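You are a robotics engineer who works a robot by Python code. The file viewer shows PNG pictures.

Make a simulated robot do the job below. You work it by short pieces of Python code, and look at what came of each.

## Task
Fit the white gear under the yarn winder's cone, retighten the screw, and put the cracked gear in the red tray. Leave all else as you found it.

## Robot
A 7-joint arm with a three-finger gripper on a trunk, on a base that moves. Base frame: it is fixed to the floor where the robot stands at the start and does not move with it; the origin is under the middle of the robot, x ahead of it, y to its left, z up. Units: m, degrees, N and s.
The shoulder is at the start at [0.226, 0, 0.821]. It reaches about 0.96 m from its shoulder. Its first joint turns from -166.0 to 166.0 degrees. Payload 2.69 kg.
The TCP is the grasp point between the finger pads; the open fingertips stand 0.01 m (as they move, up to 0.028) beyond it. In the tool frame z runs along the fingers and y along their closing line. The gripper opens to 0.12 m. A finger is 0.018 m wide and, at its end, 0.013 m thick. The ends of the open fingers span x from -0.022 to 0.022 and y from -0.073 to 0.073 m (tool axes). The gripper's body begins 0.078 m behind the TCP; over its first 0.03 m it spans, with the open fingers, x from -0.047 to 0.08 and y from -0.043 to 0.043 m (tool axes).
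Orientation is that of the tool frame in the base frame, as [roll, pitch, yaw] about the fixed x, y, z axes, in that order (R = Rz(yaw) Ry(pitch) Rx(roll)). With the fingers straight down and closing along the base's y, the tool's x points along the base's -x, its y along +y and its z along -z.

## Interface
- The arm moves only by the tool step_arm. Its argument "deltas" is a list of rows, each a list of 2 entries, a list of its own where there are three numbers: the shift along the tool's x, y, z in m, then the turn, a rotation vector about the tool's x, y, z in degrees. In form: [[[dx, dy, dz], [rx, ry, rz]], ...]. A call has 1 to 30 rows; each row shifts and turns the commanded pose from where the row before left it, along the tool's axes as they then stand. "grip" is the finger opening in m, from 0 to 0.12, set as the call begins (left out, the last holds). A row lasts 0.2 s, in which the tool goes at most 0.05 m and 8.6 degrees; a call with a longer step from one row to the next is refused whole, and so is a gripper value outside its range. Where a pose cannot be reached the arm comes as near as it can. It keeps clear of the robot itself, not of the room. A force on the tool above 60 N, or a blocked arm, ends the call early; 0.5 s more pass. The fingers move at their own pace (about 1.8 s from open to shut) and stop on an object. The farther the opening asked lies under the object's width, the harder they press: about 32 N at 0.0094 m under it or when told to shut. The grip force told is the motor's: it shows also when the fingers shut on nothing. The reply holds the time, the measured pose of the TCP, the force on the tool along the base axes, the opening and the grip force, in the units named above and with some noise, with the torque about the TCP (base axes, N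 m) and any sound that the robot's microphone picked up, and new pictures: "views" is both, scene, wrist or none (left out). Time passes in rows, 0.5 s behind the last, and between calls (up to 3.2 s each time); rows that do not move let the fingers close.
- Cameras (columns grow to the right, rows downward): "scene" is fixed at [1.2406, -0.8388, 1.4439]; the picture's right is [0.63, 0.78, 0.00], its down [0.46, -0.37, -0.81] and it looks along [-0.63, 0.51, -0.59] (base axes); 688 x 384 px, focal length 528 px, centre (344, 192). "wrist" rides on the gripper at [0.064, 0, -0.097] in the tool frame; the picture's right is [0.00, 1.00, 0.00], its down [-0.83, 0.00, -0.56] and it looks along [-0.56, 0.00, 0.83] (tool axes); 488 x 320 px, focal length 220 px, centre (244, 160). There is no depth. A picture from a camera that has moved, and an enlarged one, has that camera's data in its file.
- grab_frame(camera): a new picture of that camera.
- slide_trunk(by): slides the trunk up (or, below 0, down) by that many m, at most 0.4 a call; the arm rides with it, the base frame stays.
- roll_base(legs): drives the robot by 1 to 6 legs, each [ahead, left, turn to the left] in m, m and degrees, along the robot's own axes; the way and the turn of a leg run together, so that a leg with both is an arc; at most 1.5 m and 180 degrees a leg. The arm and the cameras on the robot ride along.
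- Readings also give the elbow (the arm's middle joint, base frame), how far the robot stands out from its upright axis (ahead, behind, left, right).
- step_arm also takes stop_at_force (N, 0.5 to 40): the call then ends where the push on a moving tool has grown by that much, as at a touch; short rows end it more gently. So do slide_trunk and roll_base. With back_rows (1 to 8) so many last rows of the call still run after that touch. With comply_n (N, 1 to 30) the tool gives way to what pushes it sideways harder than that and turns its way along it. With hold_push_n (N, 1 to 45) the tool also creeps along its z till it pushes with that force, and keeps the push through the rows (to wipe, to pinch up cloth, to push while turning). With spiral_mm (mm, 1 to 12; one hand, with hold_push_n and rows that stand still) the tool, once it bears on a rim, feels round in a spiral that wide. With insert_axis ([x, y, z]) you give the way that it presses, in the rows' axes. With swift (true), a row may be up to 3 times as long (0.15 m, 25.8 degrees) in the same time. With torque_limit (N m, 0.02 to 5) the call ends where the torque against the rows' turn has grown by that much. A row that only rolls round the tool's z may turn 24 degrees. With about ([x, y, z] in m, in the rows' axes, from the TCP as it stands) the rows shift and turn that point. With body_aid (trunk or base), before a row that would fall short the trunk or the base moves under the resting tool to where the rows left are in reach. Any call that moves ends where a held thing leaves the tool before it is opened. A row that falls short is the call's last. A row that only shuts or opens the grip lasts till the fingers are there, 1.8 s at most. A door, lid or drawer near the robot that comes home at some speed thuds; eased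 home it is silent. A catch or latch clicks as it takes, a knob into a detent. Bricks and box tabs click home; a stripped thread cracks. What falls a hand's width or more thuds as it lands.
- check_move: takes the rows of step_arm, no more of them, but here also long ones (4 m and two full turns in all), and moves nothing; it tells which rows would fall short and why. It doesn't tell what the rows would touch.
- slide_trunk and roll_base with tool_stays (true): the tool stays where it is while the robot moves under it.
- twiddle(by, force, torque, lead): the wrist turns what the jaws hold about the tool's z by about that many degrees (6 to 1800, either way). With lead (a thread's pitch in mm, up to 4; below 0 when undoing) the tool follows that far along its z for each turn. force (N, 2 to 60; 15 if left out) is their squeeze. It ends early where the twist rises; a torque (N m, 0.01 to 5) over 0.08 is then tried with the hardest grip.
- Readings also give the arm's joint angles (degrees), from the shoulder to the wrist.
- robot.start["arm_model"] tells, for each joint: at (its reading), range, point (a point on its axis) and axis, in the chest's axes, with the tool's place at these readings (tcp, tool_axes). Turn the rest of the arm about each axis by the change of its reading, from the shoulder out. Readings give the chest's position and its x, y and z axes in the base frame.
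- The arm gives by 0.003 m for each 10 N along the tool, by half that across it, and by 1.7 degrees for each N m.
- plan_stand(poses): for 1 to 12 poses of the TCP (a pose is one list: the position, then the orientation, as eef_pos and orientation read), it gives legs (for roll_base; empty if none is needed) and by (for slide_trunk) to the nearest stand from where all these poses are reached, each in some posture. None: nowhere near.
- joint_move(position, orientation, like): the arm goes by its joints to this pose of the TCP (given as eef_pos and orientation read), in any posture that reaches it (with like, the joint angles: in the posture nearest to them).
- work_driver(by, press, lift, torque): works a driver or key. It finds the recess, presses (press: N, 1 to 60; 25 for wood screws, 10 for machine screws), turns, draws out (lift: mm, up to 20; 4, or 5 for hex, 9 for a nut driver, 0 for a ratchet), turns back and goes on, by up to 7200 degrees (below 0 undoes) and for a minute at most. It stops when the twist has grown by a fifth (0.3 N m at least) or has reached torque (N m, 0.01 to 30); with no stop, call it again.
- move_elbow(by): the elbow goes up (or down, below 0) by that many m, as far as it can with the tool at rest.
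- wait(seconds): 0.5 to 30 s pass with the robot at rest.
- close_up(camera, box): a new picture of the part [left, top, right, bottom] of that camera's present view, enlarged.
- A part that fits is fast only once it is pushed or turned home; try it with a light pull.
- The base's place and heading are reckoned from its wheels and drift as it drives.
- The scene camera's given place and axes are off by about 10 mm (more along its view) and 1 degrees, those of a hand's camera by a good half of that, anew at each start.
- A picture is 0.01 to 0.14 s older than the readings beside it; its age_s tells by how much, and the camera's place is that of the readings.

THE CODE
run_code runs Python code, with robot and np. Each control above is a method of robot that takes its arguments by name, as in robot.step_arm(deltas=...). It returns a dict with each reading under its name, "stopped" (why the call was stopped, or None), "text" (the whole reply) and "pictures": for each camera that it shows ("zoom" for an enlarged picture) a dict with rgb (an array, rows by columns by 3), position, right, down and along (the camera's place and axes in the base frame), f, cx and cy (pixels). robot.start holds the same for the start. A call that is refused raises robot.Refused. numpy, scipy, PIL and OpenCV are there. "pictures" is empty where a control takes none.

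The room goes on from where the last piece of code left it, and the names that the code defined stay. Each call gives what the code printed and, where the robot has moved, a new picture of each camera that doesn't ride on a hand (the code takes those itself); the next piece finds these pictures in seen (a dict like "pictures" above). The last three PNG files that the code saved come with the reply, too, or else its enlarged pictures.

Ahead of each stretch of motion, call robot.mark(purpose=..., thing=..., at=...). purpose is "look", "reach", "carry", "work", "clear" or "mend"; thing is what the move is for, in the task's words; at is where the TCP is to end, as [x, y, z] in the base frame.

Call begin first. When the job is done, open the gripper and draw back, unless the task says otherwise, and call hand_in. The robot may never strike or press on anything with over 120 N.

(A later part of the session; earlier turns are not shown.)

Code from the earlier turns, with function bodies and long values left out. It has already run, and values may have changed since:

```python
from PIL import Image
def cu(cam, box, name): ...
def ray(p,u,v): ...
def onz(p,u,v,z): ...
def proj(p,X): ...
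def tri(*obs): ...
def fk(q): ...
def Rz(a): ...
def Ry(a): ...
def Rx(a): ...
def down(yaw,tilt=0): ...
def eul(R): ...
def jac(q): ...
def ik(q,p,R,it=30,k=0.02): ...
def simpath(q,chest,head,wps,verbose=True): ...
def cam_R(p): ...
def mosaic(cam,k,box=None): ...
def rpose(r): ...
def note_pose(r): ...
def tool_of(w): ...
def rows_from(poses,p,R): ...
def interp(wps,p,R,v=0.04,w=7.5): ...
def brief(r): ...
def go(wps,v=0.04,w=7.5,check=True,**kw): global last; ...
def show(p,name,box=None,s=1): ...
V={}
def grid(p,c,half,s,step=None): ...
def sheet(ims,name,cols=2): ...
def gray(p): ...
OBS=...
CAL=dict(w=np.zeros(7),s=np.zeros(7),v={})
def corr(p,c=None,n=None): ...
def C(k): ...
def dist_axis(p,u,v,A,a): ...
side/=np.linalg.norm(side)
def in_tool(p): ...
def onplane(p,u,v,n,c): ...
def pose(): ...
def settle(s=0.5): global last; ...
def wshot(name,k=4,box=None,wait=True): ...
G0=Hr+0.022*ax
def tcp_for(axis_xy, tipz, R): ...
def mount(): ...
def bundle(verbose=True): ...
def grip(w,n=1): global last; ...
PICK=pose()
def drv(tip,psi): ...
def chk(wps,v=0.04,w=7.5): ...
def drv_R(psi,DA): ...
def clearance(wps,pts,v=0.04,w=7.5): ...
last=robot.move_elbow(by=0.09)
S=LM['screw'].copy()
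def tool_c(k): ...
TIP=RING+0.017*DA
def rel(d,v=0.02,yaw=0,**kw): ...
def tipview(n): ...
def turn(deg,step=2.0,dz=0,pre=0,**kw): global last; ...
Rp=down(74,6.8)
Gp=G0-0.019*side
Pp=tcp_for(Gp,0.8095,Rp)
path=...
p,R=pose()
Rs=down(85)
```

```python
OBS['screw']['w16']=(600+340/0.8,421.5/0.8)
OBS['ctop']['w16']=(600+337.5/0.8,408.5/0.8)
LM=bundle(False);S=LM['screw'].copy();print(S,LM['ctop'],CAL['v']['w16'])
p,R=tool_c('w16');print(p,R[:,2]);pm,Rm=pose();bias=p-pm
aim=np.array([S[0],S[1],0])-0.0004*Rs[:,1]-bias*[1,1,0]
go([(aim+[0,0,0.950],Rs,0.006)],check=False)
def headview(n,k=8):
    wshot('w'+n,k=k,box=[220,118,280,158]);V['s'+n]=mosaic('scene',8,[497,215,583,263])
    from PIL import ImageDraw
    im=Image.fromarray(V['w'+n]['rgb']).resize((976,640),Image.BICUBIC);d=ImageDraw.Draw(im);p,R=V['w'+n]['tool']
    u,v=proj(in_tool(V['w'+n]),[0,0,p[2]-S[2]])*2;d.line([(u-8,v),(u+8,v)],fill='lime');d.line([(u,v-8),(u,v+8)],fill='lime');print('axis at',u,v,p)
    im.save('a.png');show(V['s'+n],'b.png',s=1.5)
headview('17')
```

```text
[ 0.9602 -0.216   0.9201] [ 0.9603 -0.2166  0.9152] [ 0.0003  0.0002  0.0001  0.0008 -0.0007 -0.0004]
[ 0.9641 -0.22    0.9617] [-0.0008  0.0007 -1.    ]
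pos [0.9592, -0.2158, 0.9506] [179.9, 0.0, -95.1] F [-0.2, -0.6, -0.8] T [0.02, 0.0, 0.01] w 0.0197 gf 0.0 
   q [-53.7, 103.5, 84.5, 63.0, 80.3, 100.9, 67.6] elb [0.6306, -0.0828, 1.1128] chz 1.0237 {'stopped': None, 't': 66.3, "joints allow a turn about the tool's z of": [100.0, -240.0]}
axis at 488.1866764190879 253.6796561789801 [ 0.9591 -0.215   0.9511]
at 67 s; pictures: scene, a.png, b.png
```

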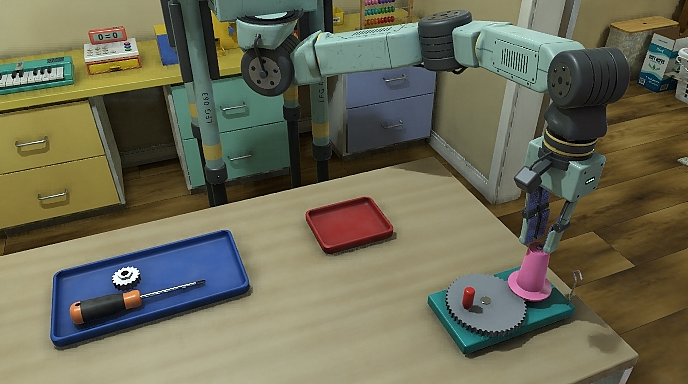

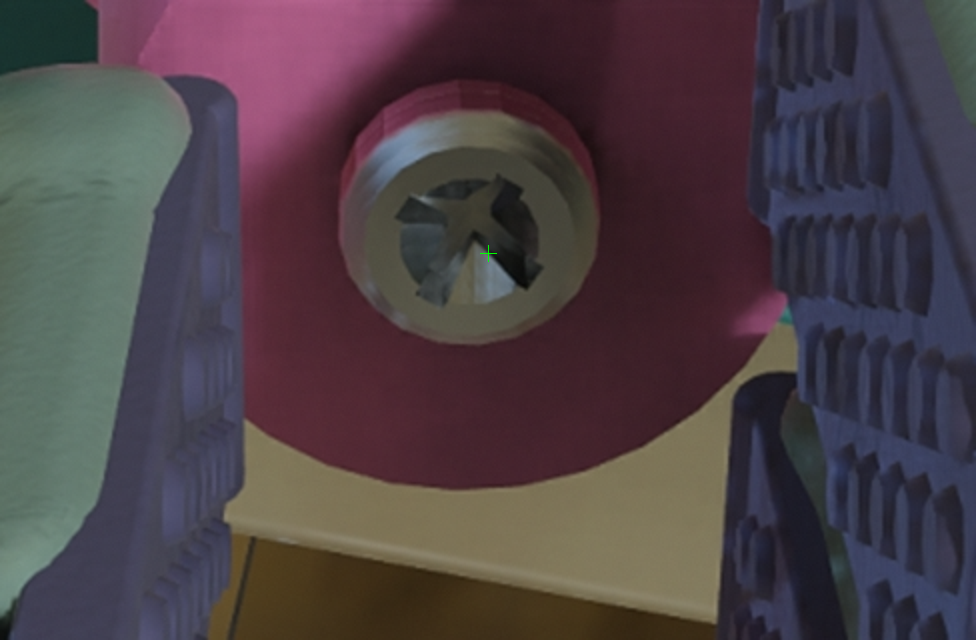

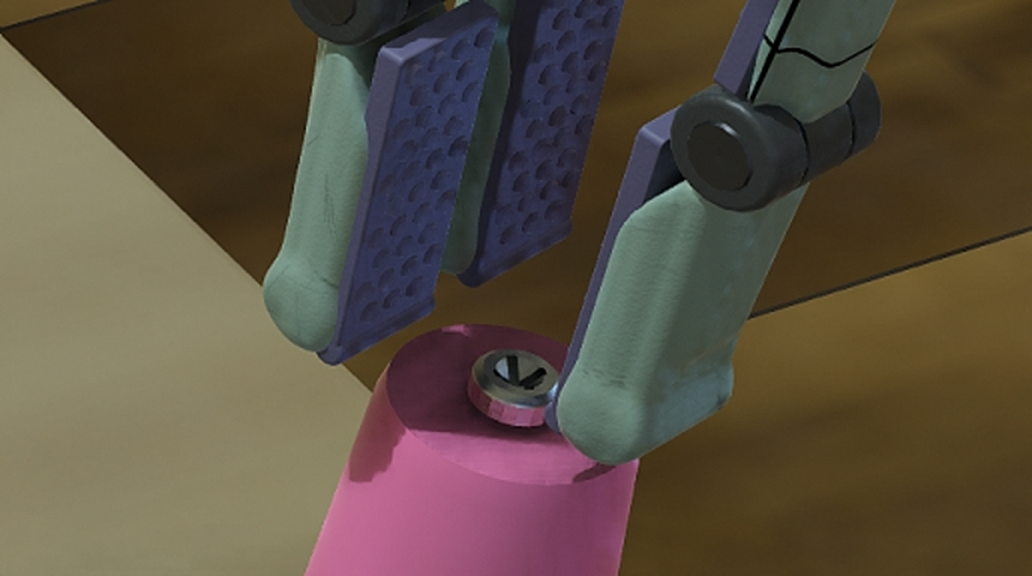

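```python
def trows(rows,**kw):
    global last
    rows=[[list(map(float,r_[:3])),list(map(float,r_[3:])) if len(r_)>3 else [0,0,0]] for r_ in rows]
    last=robot.step_arm(deltas=rows,**kw);brief(last);return last
trows([[0.00055,-0.0013,0.003],[0,0,0.002]]+[[0,0,0.0007]]*8,stop_at_force=3)
headview('18');brief(last)
```

```text
pos [0.9623, -0.2164, 0.9438] [179.9, 0.0, -95.1] F [0.2, 0.0, 0.8] T [0.0, 0.01, 0.01] w 0.0197 gf 0.2 
   q [-53.6, 102.9, 84.9, 63.0, 80.7, 100.3, 67.5] elb [0.6328, -0.0827, 1.1067] chz 1.0237 {'stopped': "stopped in row 10: the force on the tool changed by as much as was asked; the commanded pose now lies on the row's line, as far along as the tool got", 't': 69.6, "joints allow a turn about the tool's z of": [100.0, -240.0], 'stopped in row 10': "the force on the tool changed by as much as was asked; the commanded pose now lies on the row's line, as far along as the tool got"}
axis at 491.55623958505885 338.8067952141404 [ 0.9623 -0.2153  0.9438]
pos [0.9623, -0.2164, 0.9438] [179.9, 0.0, -95.1] F [-0.6, 0.3, 0.0] T [0.04, 0.01, -0.01] w 0.0197 gf 0.1 
   q [-53.6, 102.9, 84.9, 63.0, 80.7, 100.3, 67.5] elb [0.6328, -0.0827, 1.1067] chz 1.0237 {'stopped': None, 't': 70.1, 'mean force': [0.18, -0.02, 0.51]}
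at 70 s; pictures: scene, a.png, b.png
```

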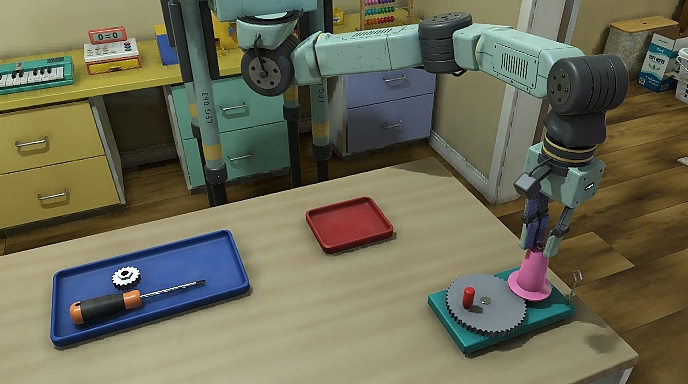

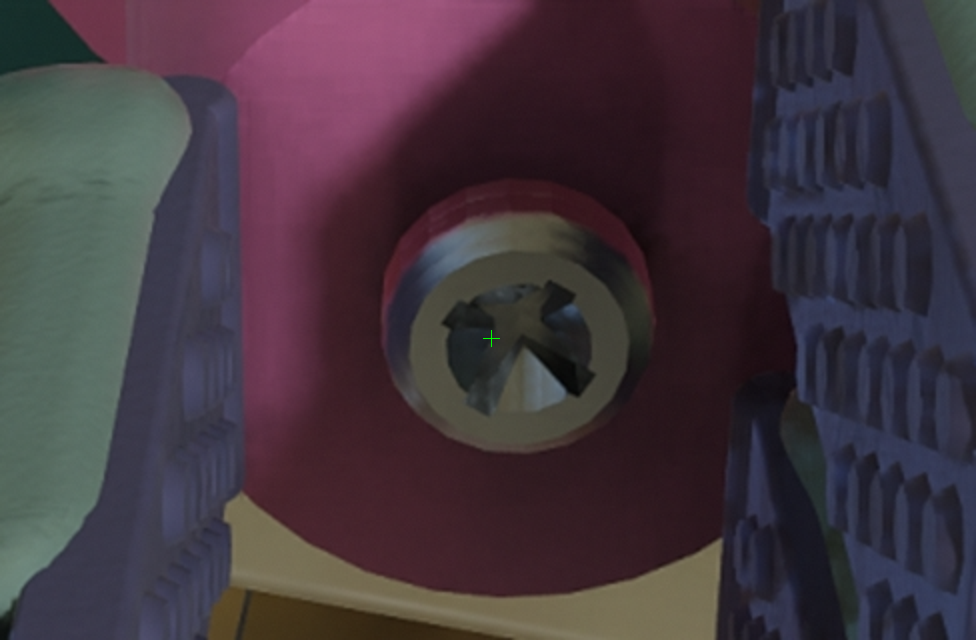

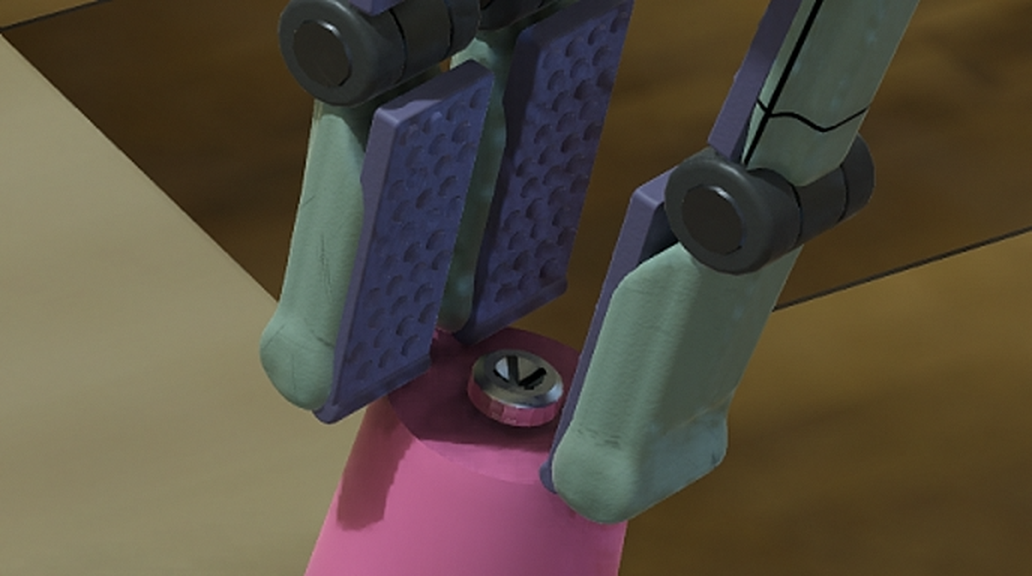

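```python
robot.mark(purpose='work',thing='screw',at=[S[0],S[1],0.95])
last=robot.twiddle(by=-360,force=15,lead=-0.8);print(last['text'])
headview('19');brief(last)
```

```text
t: 82.2
eef_pos: [0.9588, -0.2161, 0.947]
orientation: [179.8, -0.5, 85.0]
wrist_force: [-0.2, 0.3, 0.7]
mean force: [-0.51, 0.17, -1.87]
ft_torque: [-0.02, 0.01, 0.03]
gripper_width: 0.0132
grasp_force: 0.1
joint angles: [-54.0, 110.0, 95.5, 64.1, 70.2, 93.9, -111.4]
elbow: [0.6226, -0.0904, 1.1446]
trunk travel left (down, up): [-0.602, 0.011]
robot x, y, heading: [0.1117, -0.2015, -16.6]
stands out: [0.859, 0.306, 0.327, 0.306]
chest position: [0.2358, -0.236, 1.0238]
chest axes: [[0.9582, -0.2862, -0.0001], [0.2862, 0.9582, 0.0], [0.0001, 0.0, 1.0]]
fingers rolled: -360.0
strokes: 3
axis at 490.36396960008847 308.68581876146226 [ 0.9582 -0.2164  0.9463]
pos [0.9587, -0.216, 0.9466] [179.8, -0.5, 85.0] F [0.0, 0.0, 0.3] T [0.0, -0.01, 0.02] w 0.0132 gf 0.1 
   q [-54.0, 109.9, 95.5, 64.1, 70.2, 93.9, -111.4] elb [0.6226, -0.0904, 1.1446] chz 1.0237 {'stopped': None, 't': 82.7, 'mean force': [-0.24, 0.03, -0.19]}
at 83 s; pictures: scene, a.png, b.png
```

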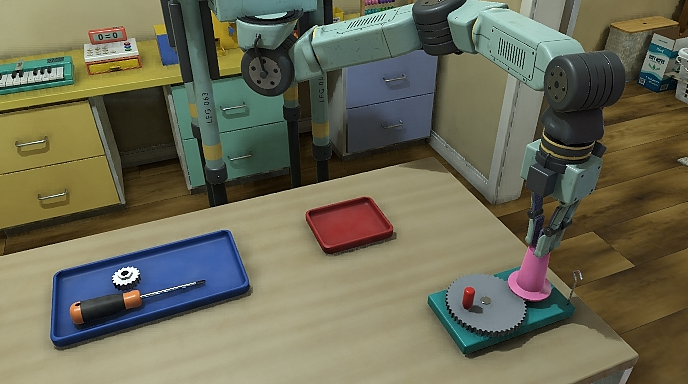

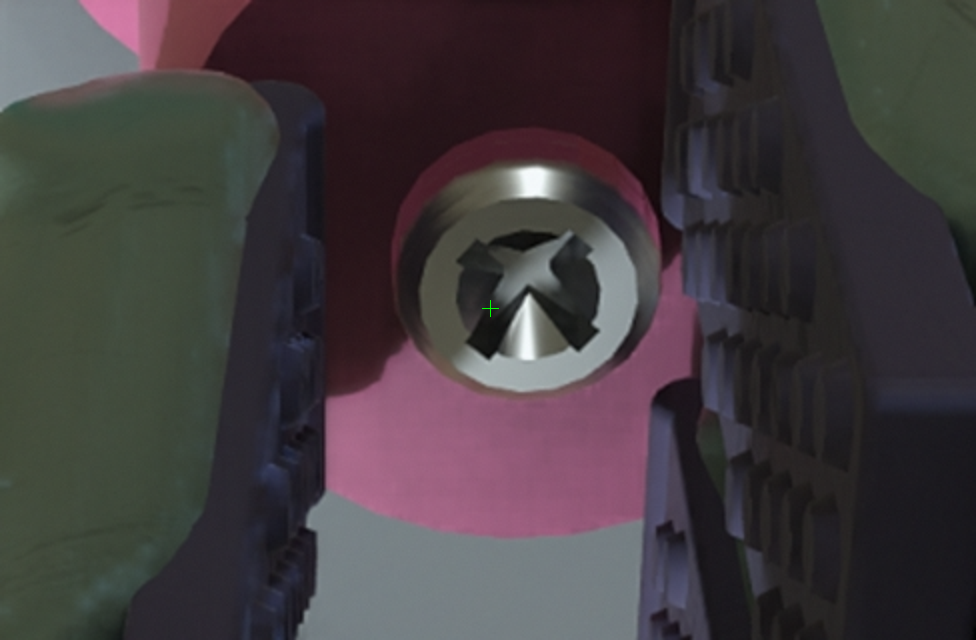

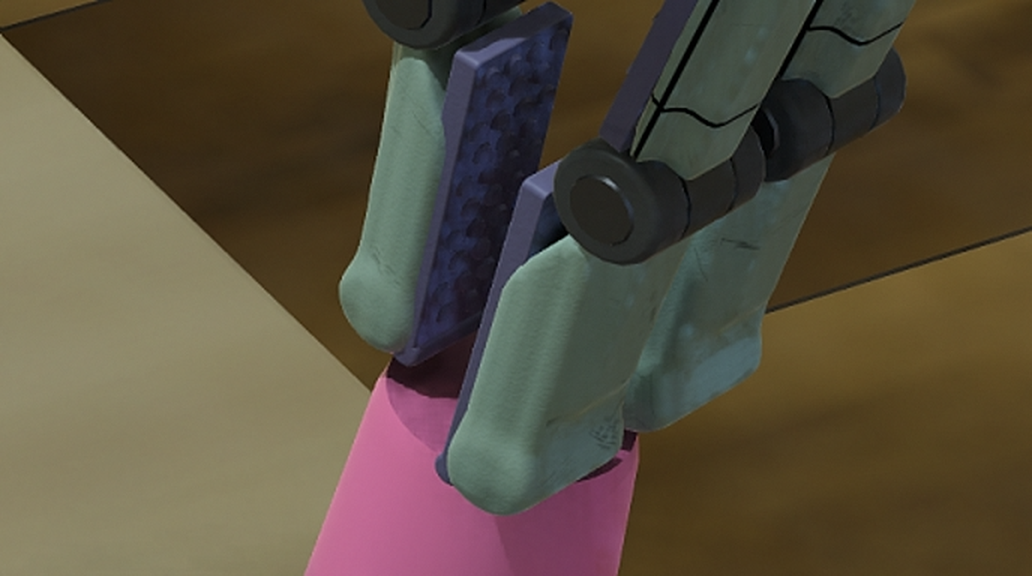

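```python
trows([[0,0,0.0014]]*2,stop_at_force=4)
last=robot.twiddle(by=-720,force=15,lead=-0.8);brief(last)
headview('20')
```

```text
pos [0.9589, -0.2169, 0.944] [179.8, -0.5, 85.0] F [0.3, -0.7, -0.4] T [0.0, 0.02, -0.02] w 0.0132 gf 0.1 
   q [-54.0, 109.8, 95.6, 64.3, 70.3, 93.7, -111.5] elb [0.623, -0.0869, 1.1443] chz 1.0237 {'stopped': None, 't': 83.3, "joints allow a turn about the tool's z of": [280.0, -60.0]}
pos [0.9588, -0.2158, 0.9474] [-179.3, 0.0, 85.2] F [0.1, 0.3, -0.1] T [-0.01, -0.04, -0.02] w 0.0143 gf 0.0 
   q [-53.2, 110.3, 96.9, 62.5, 68.5, 94.1, -110.3] elb [0.6239, -0.0935, 1.1446] chz 1.0239 {'stopped': None, 't': 111.1, 'mean force': [-0.23, -0.29, -2.72], 'fingers rolled': -720.0, 'strokes': 5}
axis at 490.3230165629095 307.65119951910725 [ 0.9586 -0.2153  0.9464]
at 112 s; pictures: scene, a.png, b.png
```

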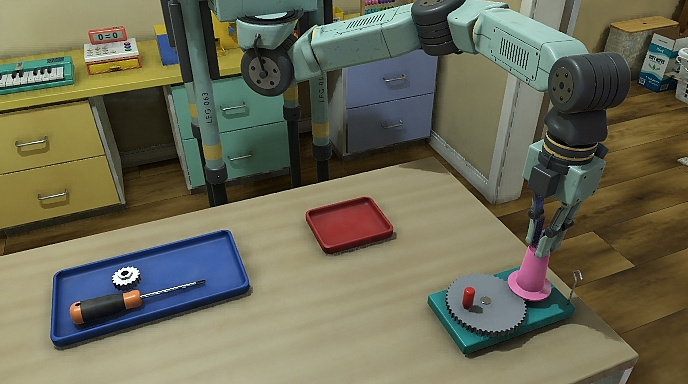

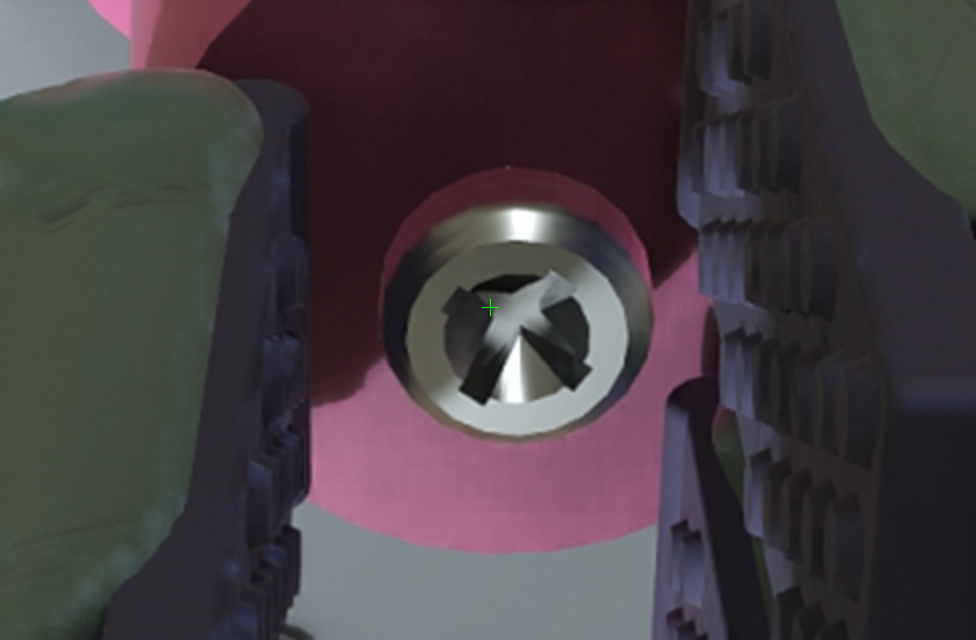

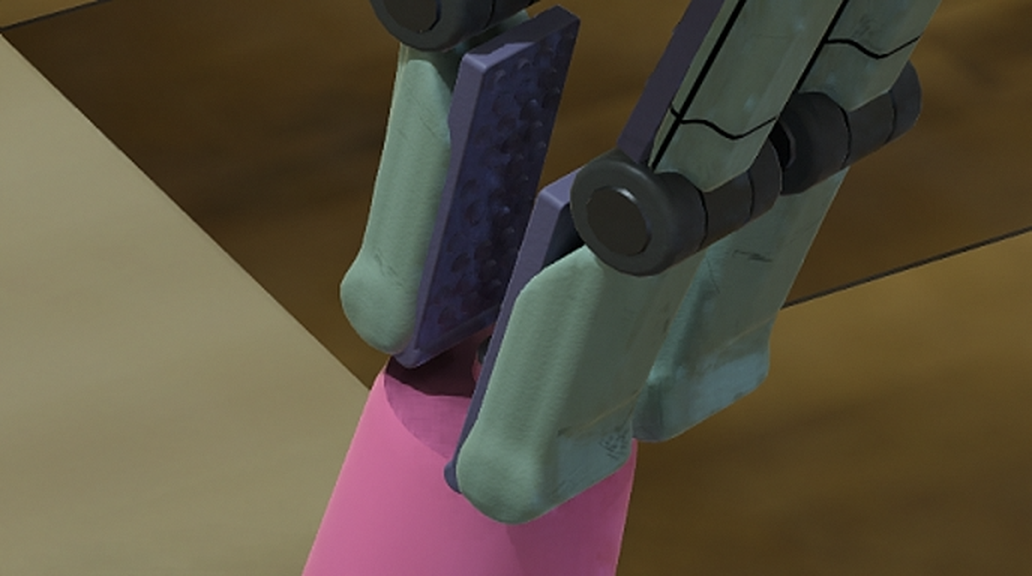

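```python
trows([[0,0,0.0012]]*2,stop_at_force=4)
last=robot.twiddle(by=-1800,force=15,lead=-1.0);brief(last);print(last['text'][-400:])
headview('21')
```

```text
pos [0.9598, -0.2163, 0.9443] [-179.3, 0.0, 85.1] F [-0.5, -0.1, 0.3] T [0.01, -0.03, 0.0] w 0.0143 gf 0.0 
   q [-53.3, 110.2, 97.0, 62.7, 68.6, 93.9, -110.4] elb [0.6239, -0.0935, 1.1446] chz 1.0237 {'stopped': None, 't': 112.4, "joints allow a turn about the tool's z of": [280.0, -70.0]}
pos [0.9606, -0.216, 0.9474] [-179.3, -0.3, 135.0] F [0.3, 0.7, -0.4] T [0.0, 0.01, 0.0] w 0.0083 gf 32.0 
   q [-52.7, 113.2, 101.6, 62.1, 63.6, 91.7, -159.0] elb [0.6206, -0.098, 1.1596] chz 1.0237 {'stopped': 'it has come off its thread and is still held', 't': 131.4, 'fingers rolled': -410.0, 'strokes': 3}
1.6, 62.1, 63.6, 91.7, -159.0]
elbow: [0.6206, -0.098, 1.1596]
trunk travel left (down, up): [-0.602, 0.011]
robot x, y, heading: [0.1117, -0.2015, -16.6]
stands out: [0.864, 0.306, 0.32, 0.306]
chest position: [0.2357, -0.236, 1.0237]
chest axes: [[0.9582, -0.2862, 0.0], [0.2862, 0.9582, 0.0], [0.0, 0.0, 1.0]]
fingers rolled: -410.0
strokes: 3
stopped: it has come off its thread and is still held
axis at 489.69231212454144 291.7173642501123 [ 0.9596 -0.2162  0.9478]
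at 132 s; pictures: scene, a.png, b.png
```

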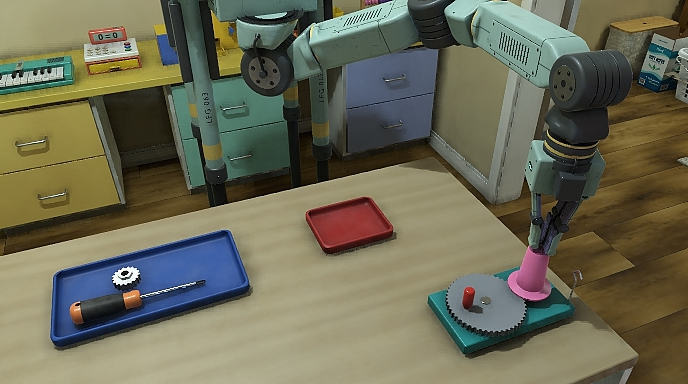

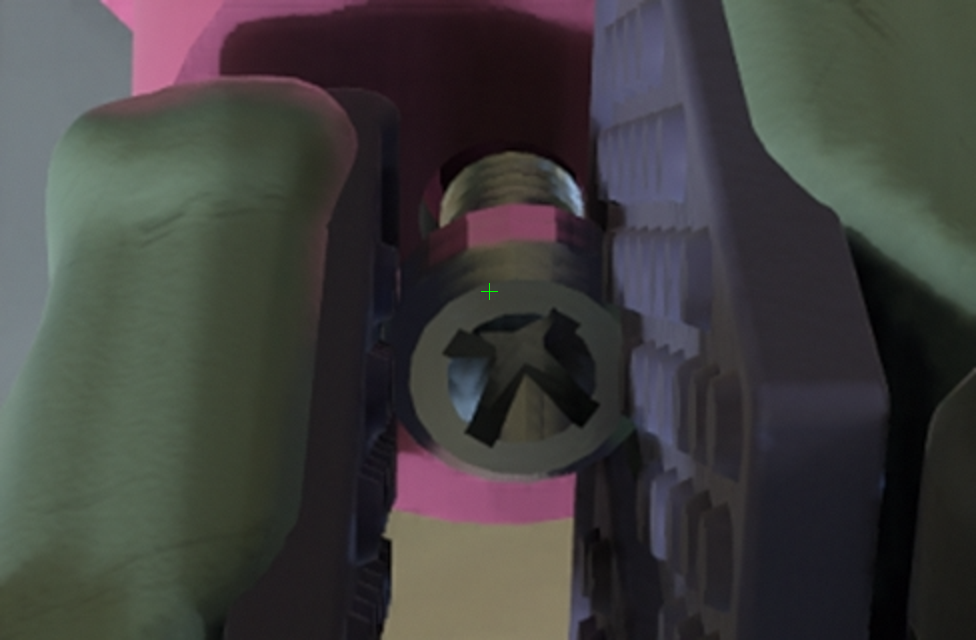

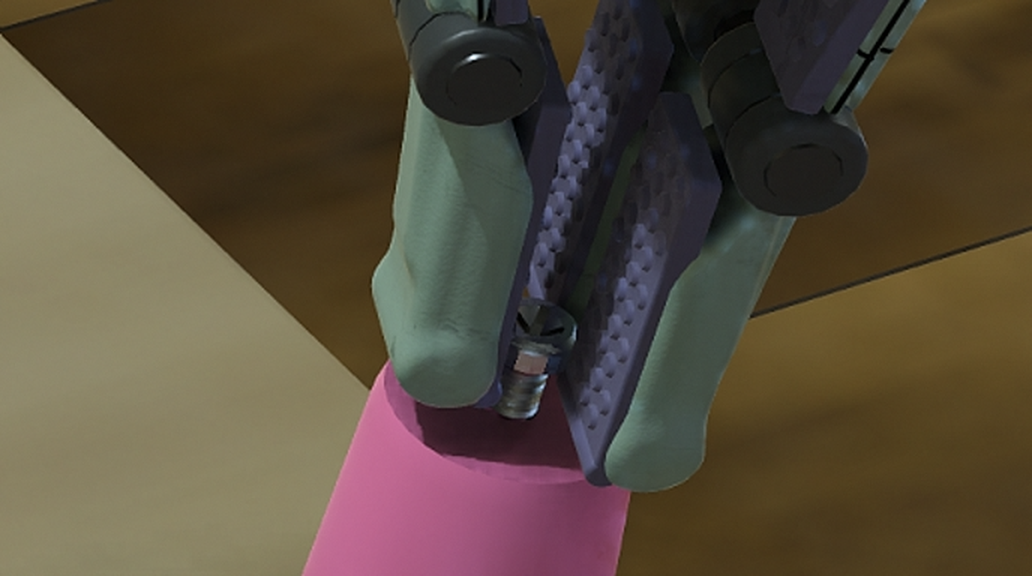

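```python
print('guide top',tri((C('w16'),600+145/0.8,476/0.8),(C('s1'),1616/0.7,490/0.7)),'foot',tri((C('w16'),600+179/0.8,375/0.8),(C('s1'),1592/0.7,582/0.7)))
robot.mark(purpose='clear',thing='screw',at=[S[0],S[1],0.944])
trows([[0,0,0.001]]*3,stop_at_force=3)
grip(0.05)
headview('22')
```

```text
guide top (array([ 1.0134, -0.1916,  0.8945]), [0.0007, 0.0007]) foot (array([ 1.0156, -0.1904,  0.8248]), [0.0009, 0.0009])
pos [0.9609, -0.2156, 0.947] [-179.3, -0.4, 135.0] F [-0.3, 0.2, 0.4] T [0.02, 0.02, 0.0] w 0.0083 gf 32.1 
   q [-52.8, 113.1, 101.7, 62.3, 63.7, 91.5, -159.0] elb [0.6209, -0.0964, 1.1608] chz 1.0237 {'stopped': None, 't': 132.9, "joints allow a turn about the tool's z of": [330.0, -20.0]}
pos [0.9609, -0.2157, 0.9469] [-179.3, -0.4, 135.0] F [-0.3, 0.0, 0.4] T [-0.03, -0.01, -0.02] w 0.0497 gf 0.1 
   q [-52.8, 113.1, 101.7, 62.3, 63.7, 91.5, -159.0] elb [0.6209, -0.0964, 1.1608] chz 1.0237 {'stopped': None, 't': 133.9, 'mean force': [-0.02, 0.23, 0.02], "joints allow a turn about the tool's z of": [330.0, -20.0]}
axis at 490.2907382297014 306.8357341238948 [ 0.9605 -0.2155  0.9465]
at 134 s; pictures: scene, a.png, b.png
```

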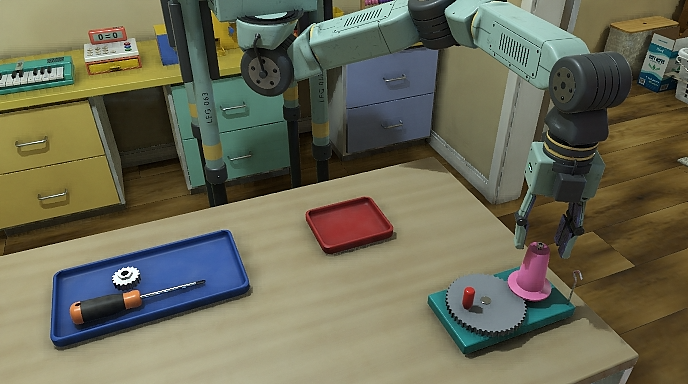

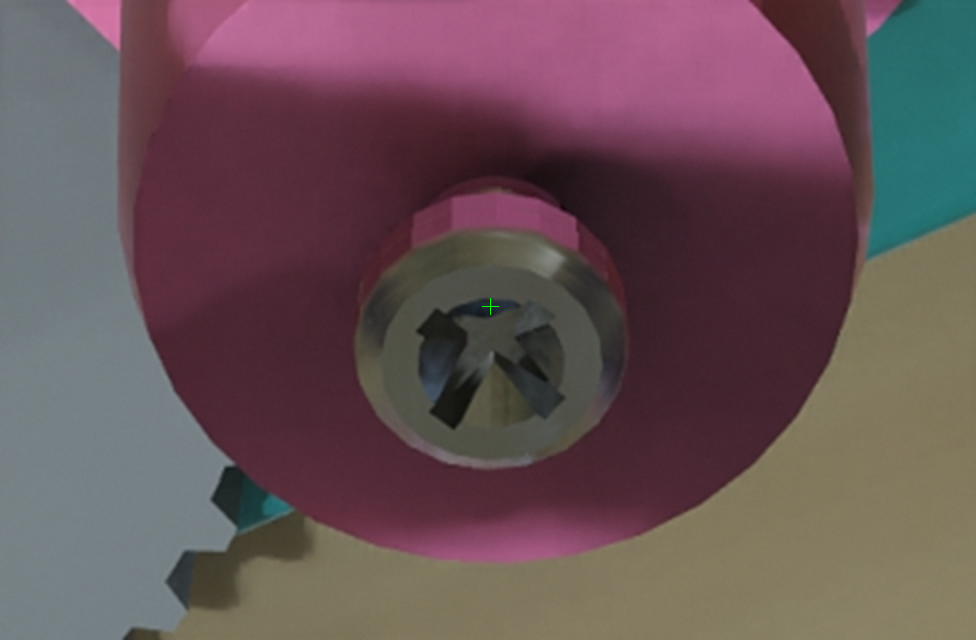

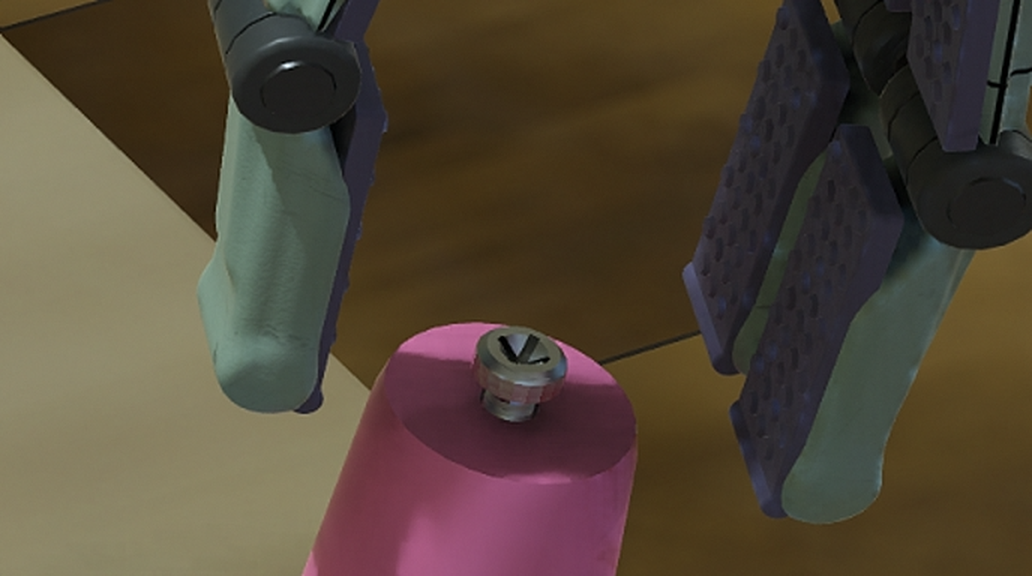

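```python
AX_=np.array([0.9603,-0.216,0])
Rc=down(253)
robot.mark(purpose='reach',thing="yarn winder's cone",at=(AX_+[0,0,0.918]).tolist())
go([(AX_+[0,0,0.918],Rc)],w=8.4)
wshot('w23');V['s23']=mosaic('scene',4,[430,190,602,382])
p,R=pose();print(p,R[:,2])
grip(0.0)
wshot('w24');V['s24']=mosaic('scene',4,[430,190,602,382]);brief(last)
CONE0=pose();print(CONE0)
show(V['w23'],'a.png',box=(600,100,1500,900));show(V['w24'],'b.png',box=(600,100,1500,900));show(V['s24'],'c.png')
```

```text
pos [0.9592, -0.2173, 0.9172] [-179.8, 0.0, 73.3] F [-0.3, 0.2, 1.0] T [-0.03, 0.0, -0.01] w 0.0497 gf 0.1 
   q [-54.1, 108.3, 97.5, 65.3, 70.2, 91.3, -100.0] elb [0.6258, -0.0857, 1.1301] chz 1.0237 {'stopped': None, 't': 136.4, "joints allow a turn about the tool's z of": [270.0, -80.0]}
[ 0.9588 -0.2169  0.9171] [-0.0038  0.0006 -1.    ]
pos [0.9592, -0.2174, 0.9172] [-179.8, 0.0, 73.2] F [0.0, 0.1, 0.2] T [-0.04, -0.04, 0.02] w 0.0348 gf 32.4 
   q [-54.1, 108.3, 97.5, 65.3, 70.2, 91.3, -100.0] elb [0.6258, -0.0857, 1.1301] chz 1.0237 {'stopped': None, 't': 137.8, 'mean force': [-0.18, -0.09, -0.03], "joints allow a turn about the tool's z of": [270.0, -80.0]}
pos [0.9592, -0.2174, 0.9172] [-179.8, 0.0, 73.2] F [0.1, 0.4, 0.7] T [-0.01, 0.0, 0.0] w 0.0348 gf 31.9 
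   q [-54.1, 108.3, 97.5, 65.3, 70.2, 91.3, -100.0] elb [0.6258, -0.0857, 1.1301] chz 1.0237 {'stopped': None, 't': 138.3, 'mean force': [-0.26, 0.35, -0.03]}
(array([ 0.9588, -0.217 ,  0.9172]), array([[ 0.2896,  0.9571, -0.0038],
       [ 0.9572, -0.2896,  0.0004],
       [-0.0007, -0.0037, -1.    ]]))
at 138 s; pictures: scene, a.png, b.png, c.png
```

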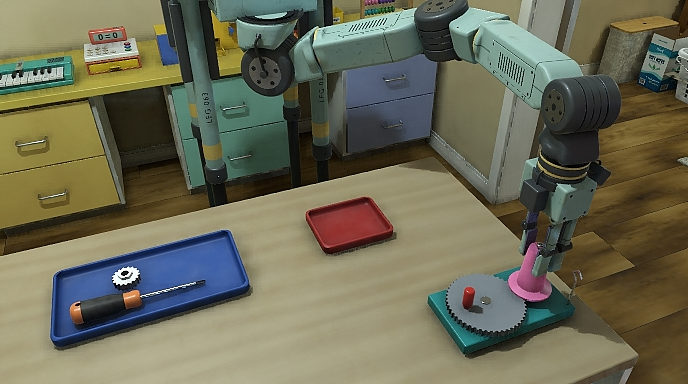

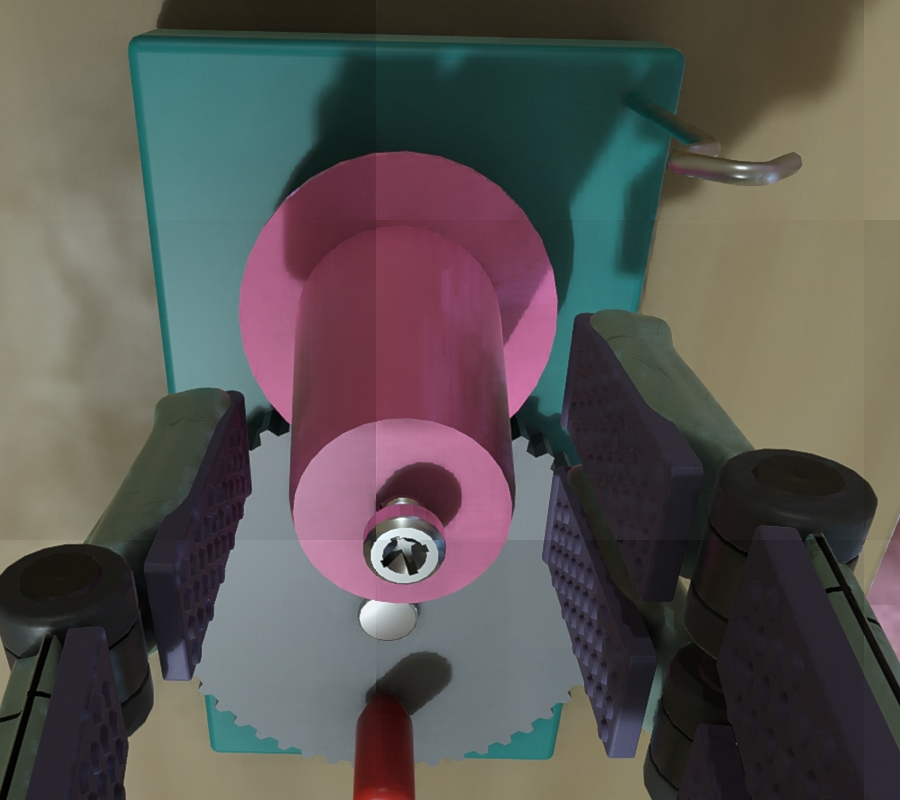

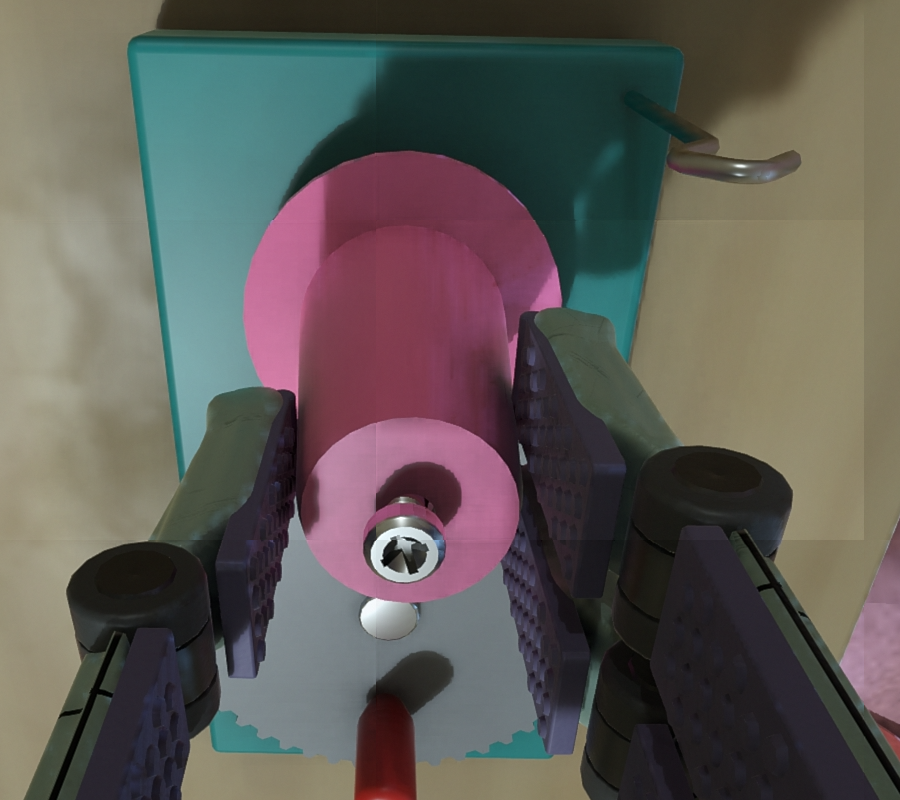

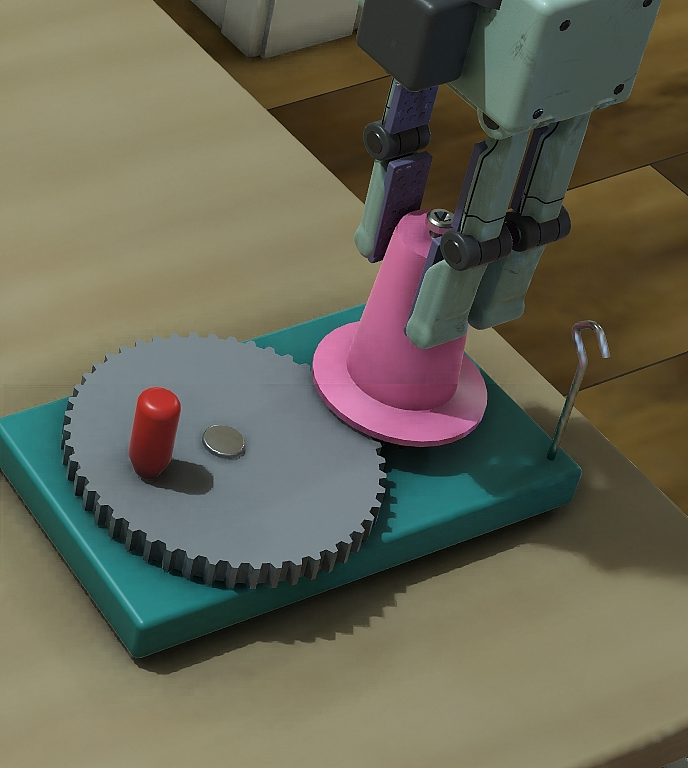

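```python
PARK=np.array([0.80,-0.22,0])
robot.mark(purpose='carry',thing="yarn winder's cone",at=(PARK+[0,0,0.88]).tolist())
p,R=pose()
go([(p+[0,0,0.012],R,0.003),(p+[0,0,0.095],R,0.006)],stop_at_force=7)
wshot('w25');V['s25']=mosaic('scene',4,[430,150,602,342]);brief(last)
show(V['w25'],'b.png',box=(600,0,1500,900));show(V['s25'],'c.png',s=1.5)
```

```text
pos [0.9607, -0.2171, 1.0121] [-179.8, 0.0, 73.2] F [0.8, 0.3, -0.8] T [0.01, -0.02, -0.02] w 0.0348 gf 32.0 
   q [-50.5, 114.5, 94.7, 55.5, 67.0, 100.2, -95.8] elb [0.6226, -0.1098, 1.1711] chz 1.0237 {'stopped': None, 't': 143.1, "joints allow a turn about the tool's z of": [270.0, -80.0]}
pos [0.9607, -0.2168, 1.0119] [-179.8, 0.0, 73.2] F [1.0, 0.1, -0.2] T [0.03, 0.02, 0.04] w 0.0348 gf 32.0 
   q [-50.5, 114.5, 94.8, 55.5, 67.0, 100.2, -95.8] elb [0.6226, -0.1098, 1.1711] chz 1.0237 {'stopped': None, 't': 143.6, 'mean force': [0.27, -0.09, -0.43]}
at 144 s; pictures: scene, b.png, c.png
```

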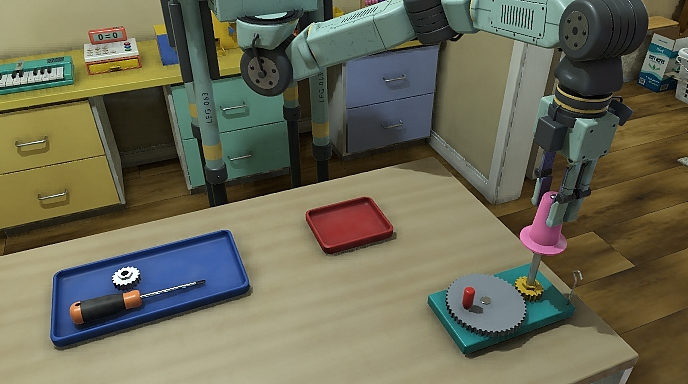

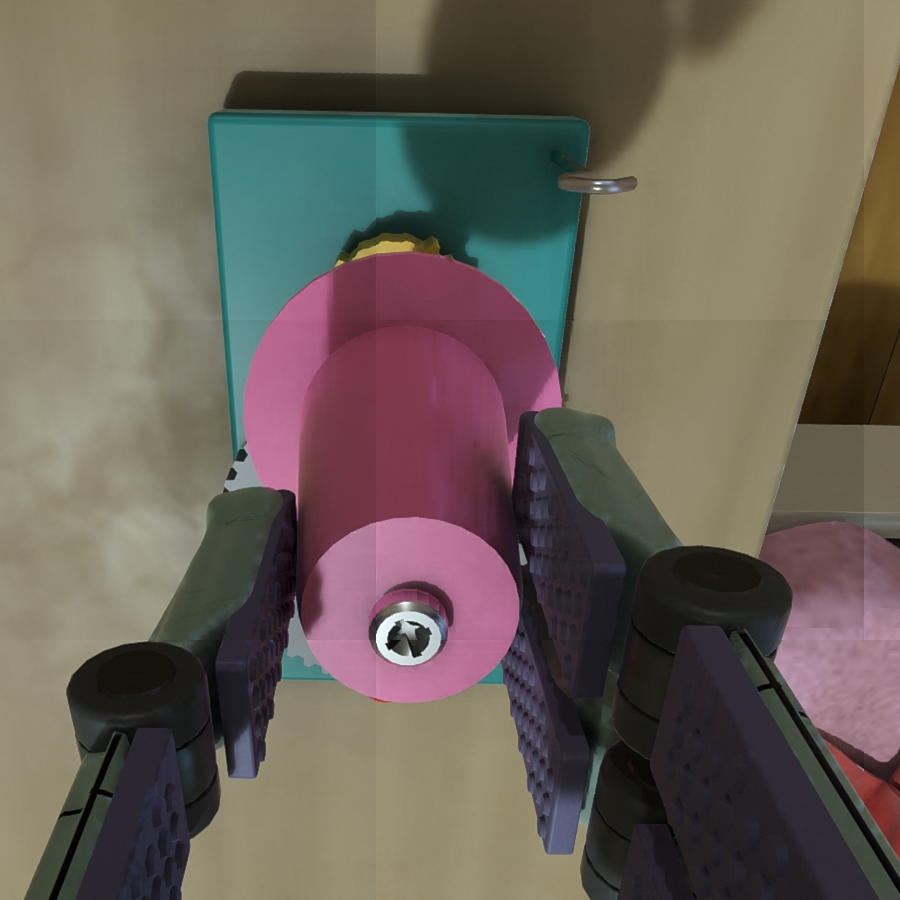

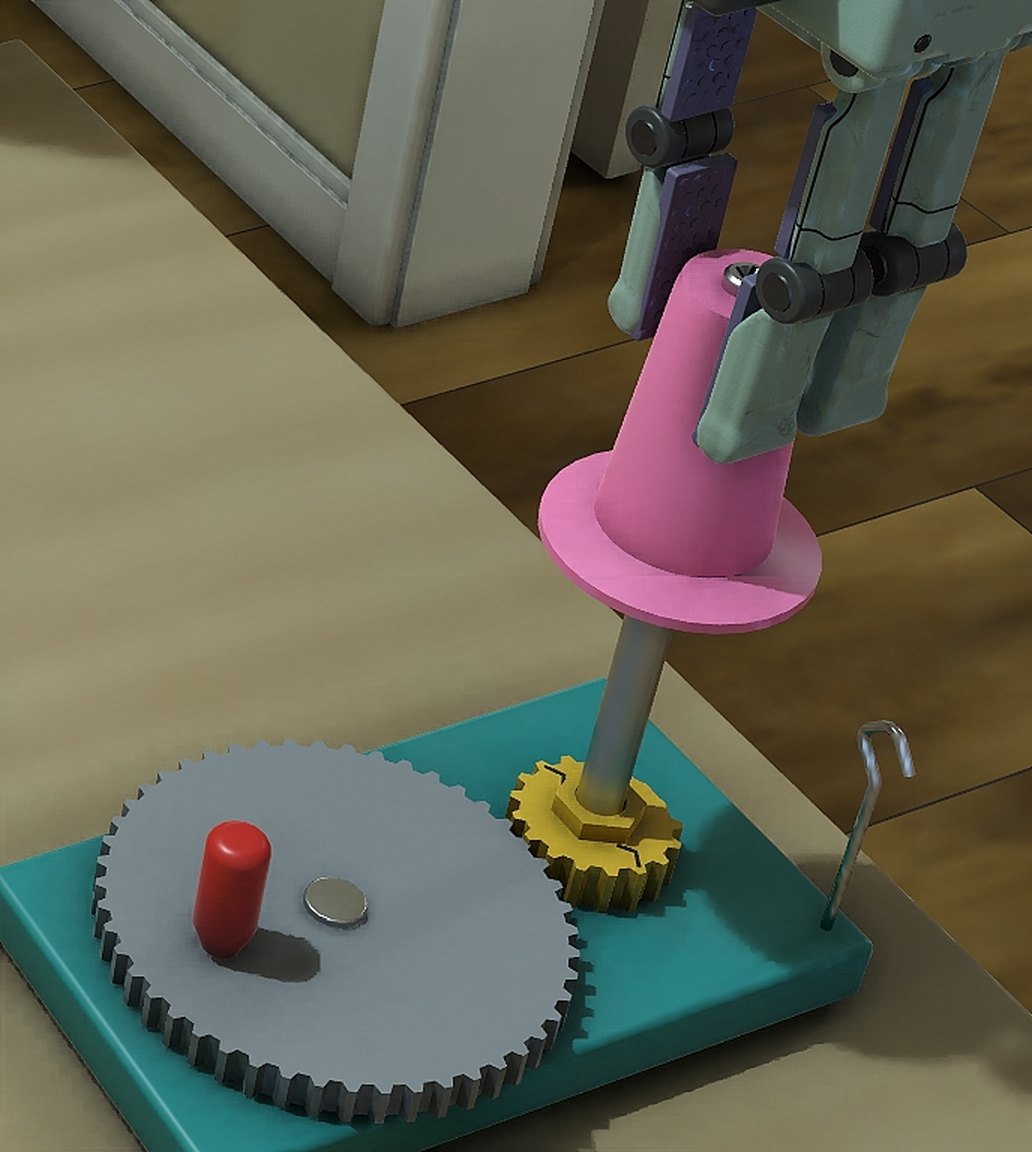

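```python
Rk=down(160)
go([([0.89,-0.218,1.005],down(225)),(PARK+[0.005,0,0.93],down(168)),(PARK+[0,0,0.892],Rk,0.02)],w=8.4)
go([(PARK+[0,0,0.872],Rk)],v=0.002,stop_at_force=3,check=False)
wshot('w26');V['s26']=mosaic('scene',4,[380,190,600,382]);brief(last)
CONE1=pose();print(CONE1)
show(V['w26'],'b.png',box=(600,0,1500,900));show(V['s26'],'c.png')
```

```text
pos [0.8003, -0.219, 0.8901] [180.0, -0.3, -19.9] F [-0.1, 1.0, -2.1] T [-0.02, 0.02, 0.0] w 0.0348 gf 31.3 
   q [-77.7, 103.1, 84.4, 107.8, 75.9, 91.0, -27.6] elb [0.5295, 0.0242, 1.1099] chz 1.0238 {'stopped': None, 't': 146.6, "joints allow a turn about the tool's z of": [200.0, -130.0]}
pos [0.7999, -0.2205, 0.8803] [180.0, -0.3, -19.8] F [0.8, 0.2, -0.1] T [0.03, -0.02, 0.01] w 0.0348 gf 31.7 
   q [-77.6, 102.4, 85.4, 108.3, 76.9, 90.1, -28.1] elb [0.5309, 0.0222, 1.1043] chz 1.0237 {'stopped': "stopped in row 8: the force on the tool changed by as much as was asked; the commanded pose now lies on the row's line, as far along as the tool got", 't': 148.7, "joints allow a turn about the tool's z of": [200.0, -140.0], 'stopped in row 8': "the force on the tool changed by as much as was asked; the commanded pose now lies on the row's line, as far along as the tool got"}
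pos [0.8001, -0.2205, 0.8804] [-179.8, 0.1, -19.8] F [-0.2, -0.1, 0.9] T [-0.04, -0.07, -0.01] w 0.0348 gf 31.7 
   q [-77.2, 102.5, 85.6, 108.0, 76.8, 90.4, -28.1] elb [0.5341, 0.0208, 1.105] chz 1.0237 {'stopped': None, 't': 149.2, 'mean force': [-0.17, -0.13, 0.66]}
(array([ 0.7996, -0.2203,  0.8801]), array([[ 0.9407, -0.3392, -0.0006],
       [-0.3392, -0.9407,  0.003 ],
       [-0.0015, -0.0027, -1.    ]]))
at 149 s; pictures: scene, b.png, c.png
```

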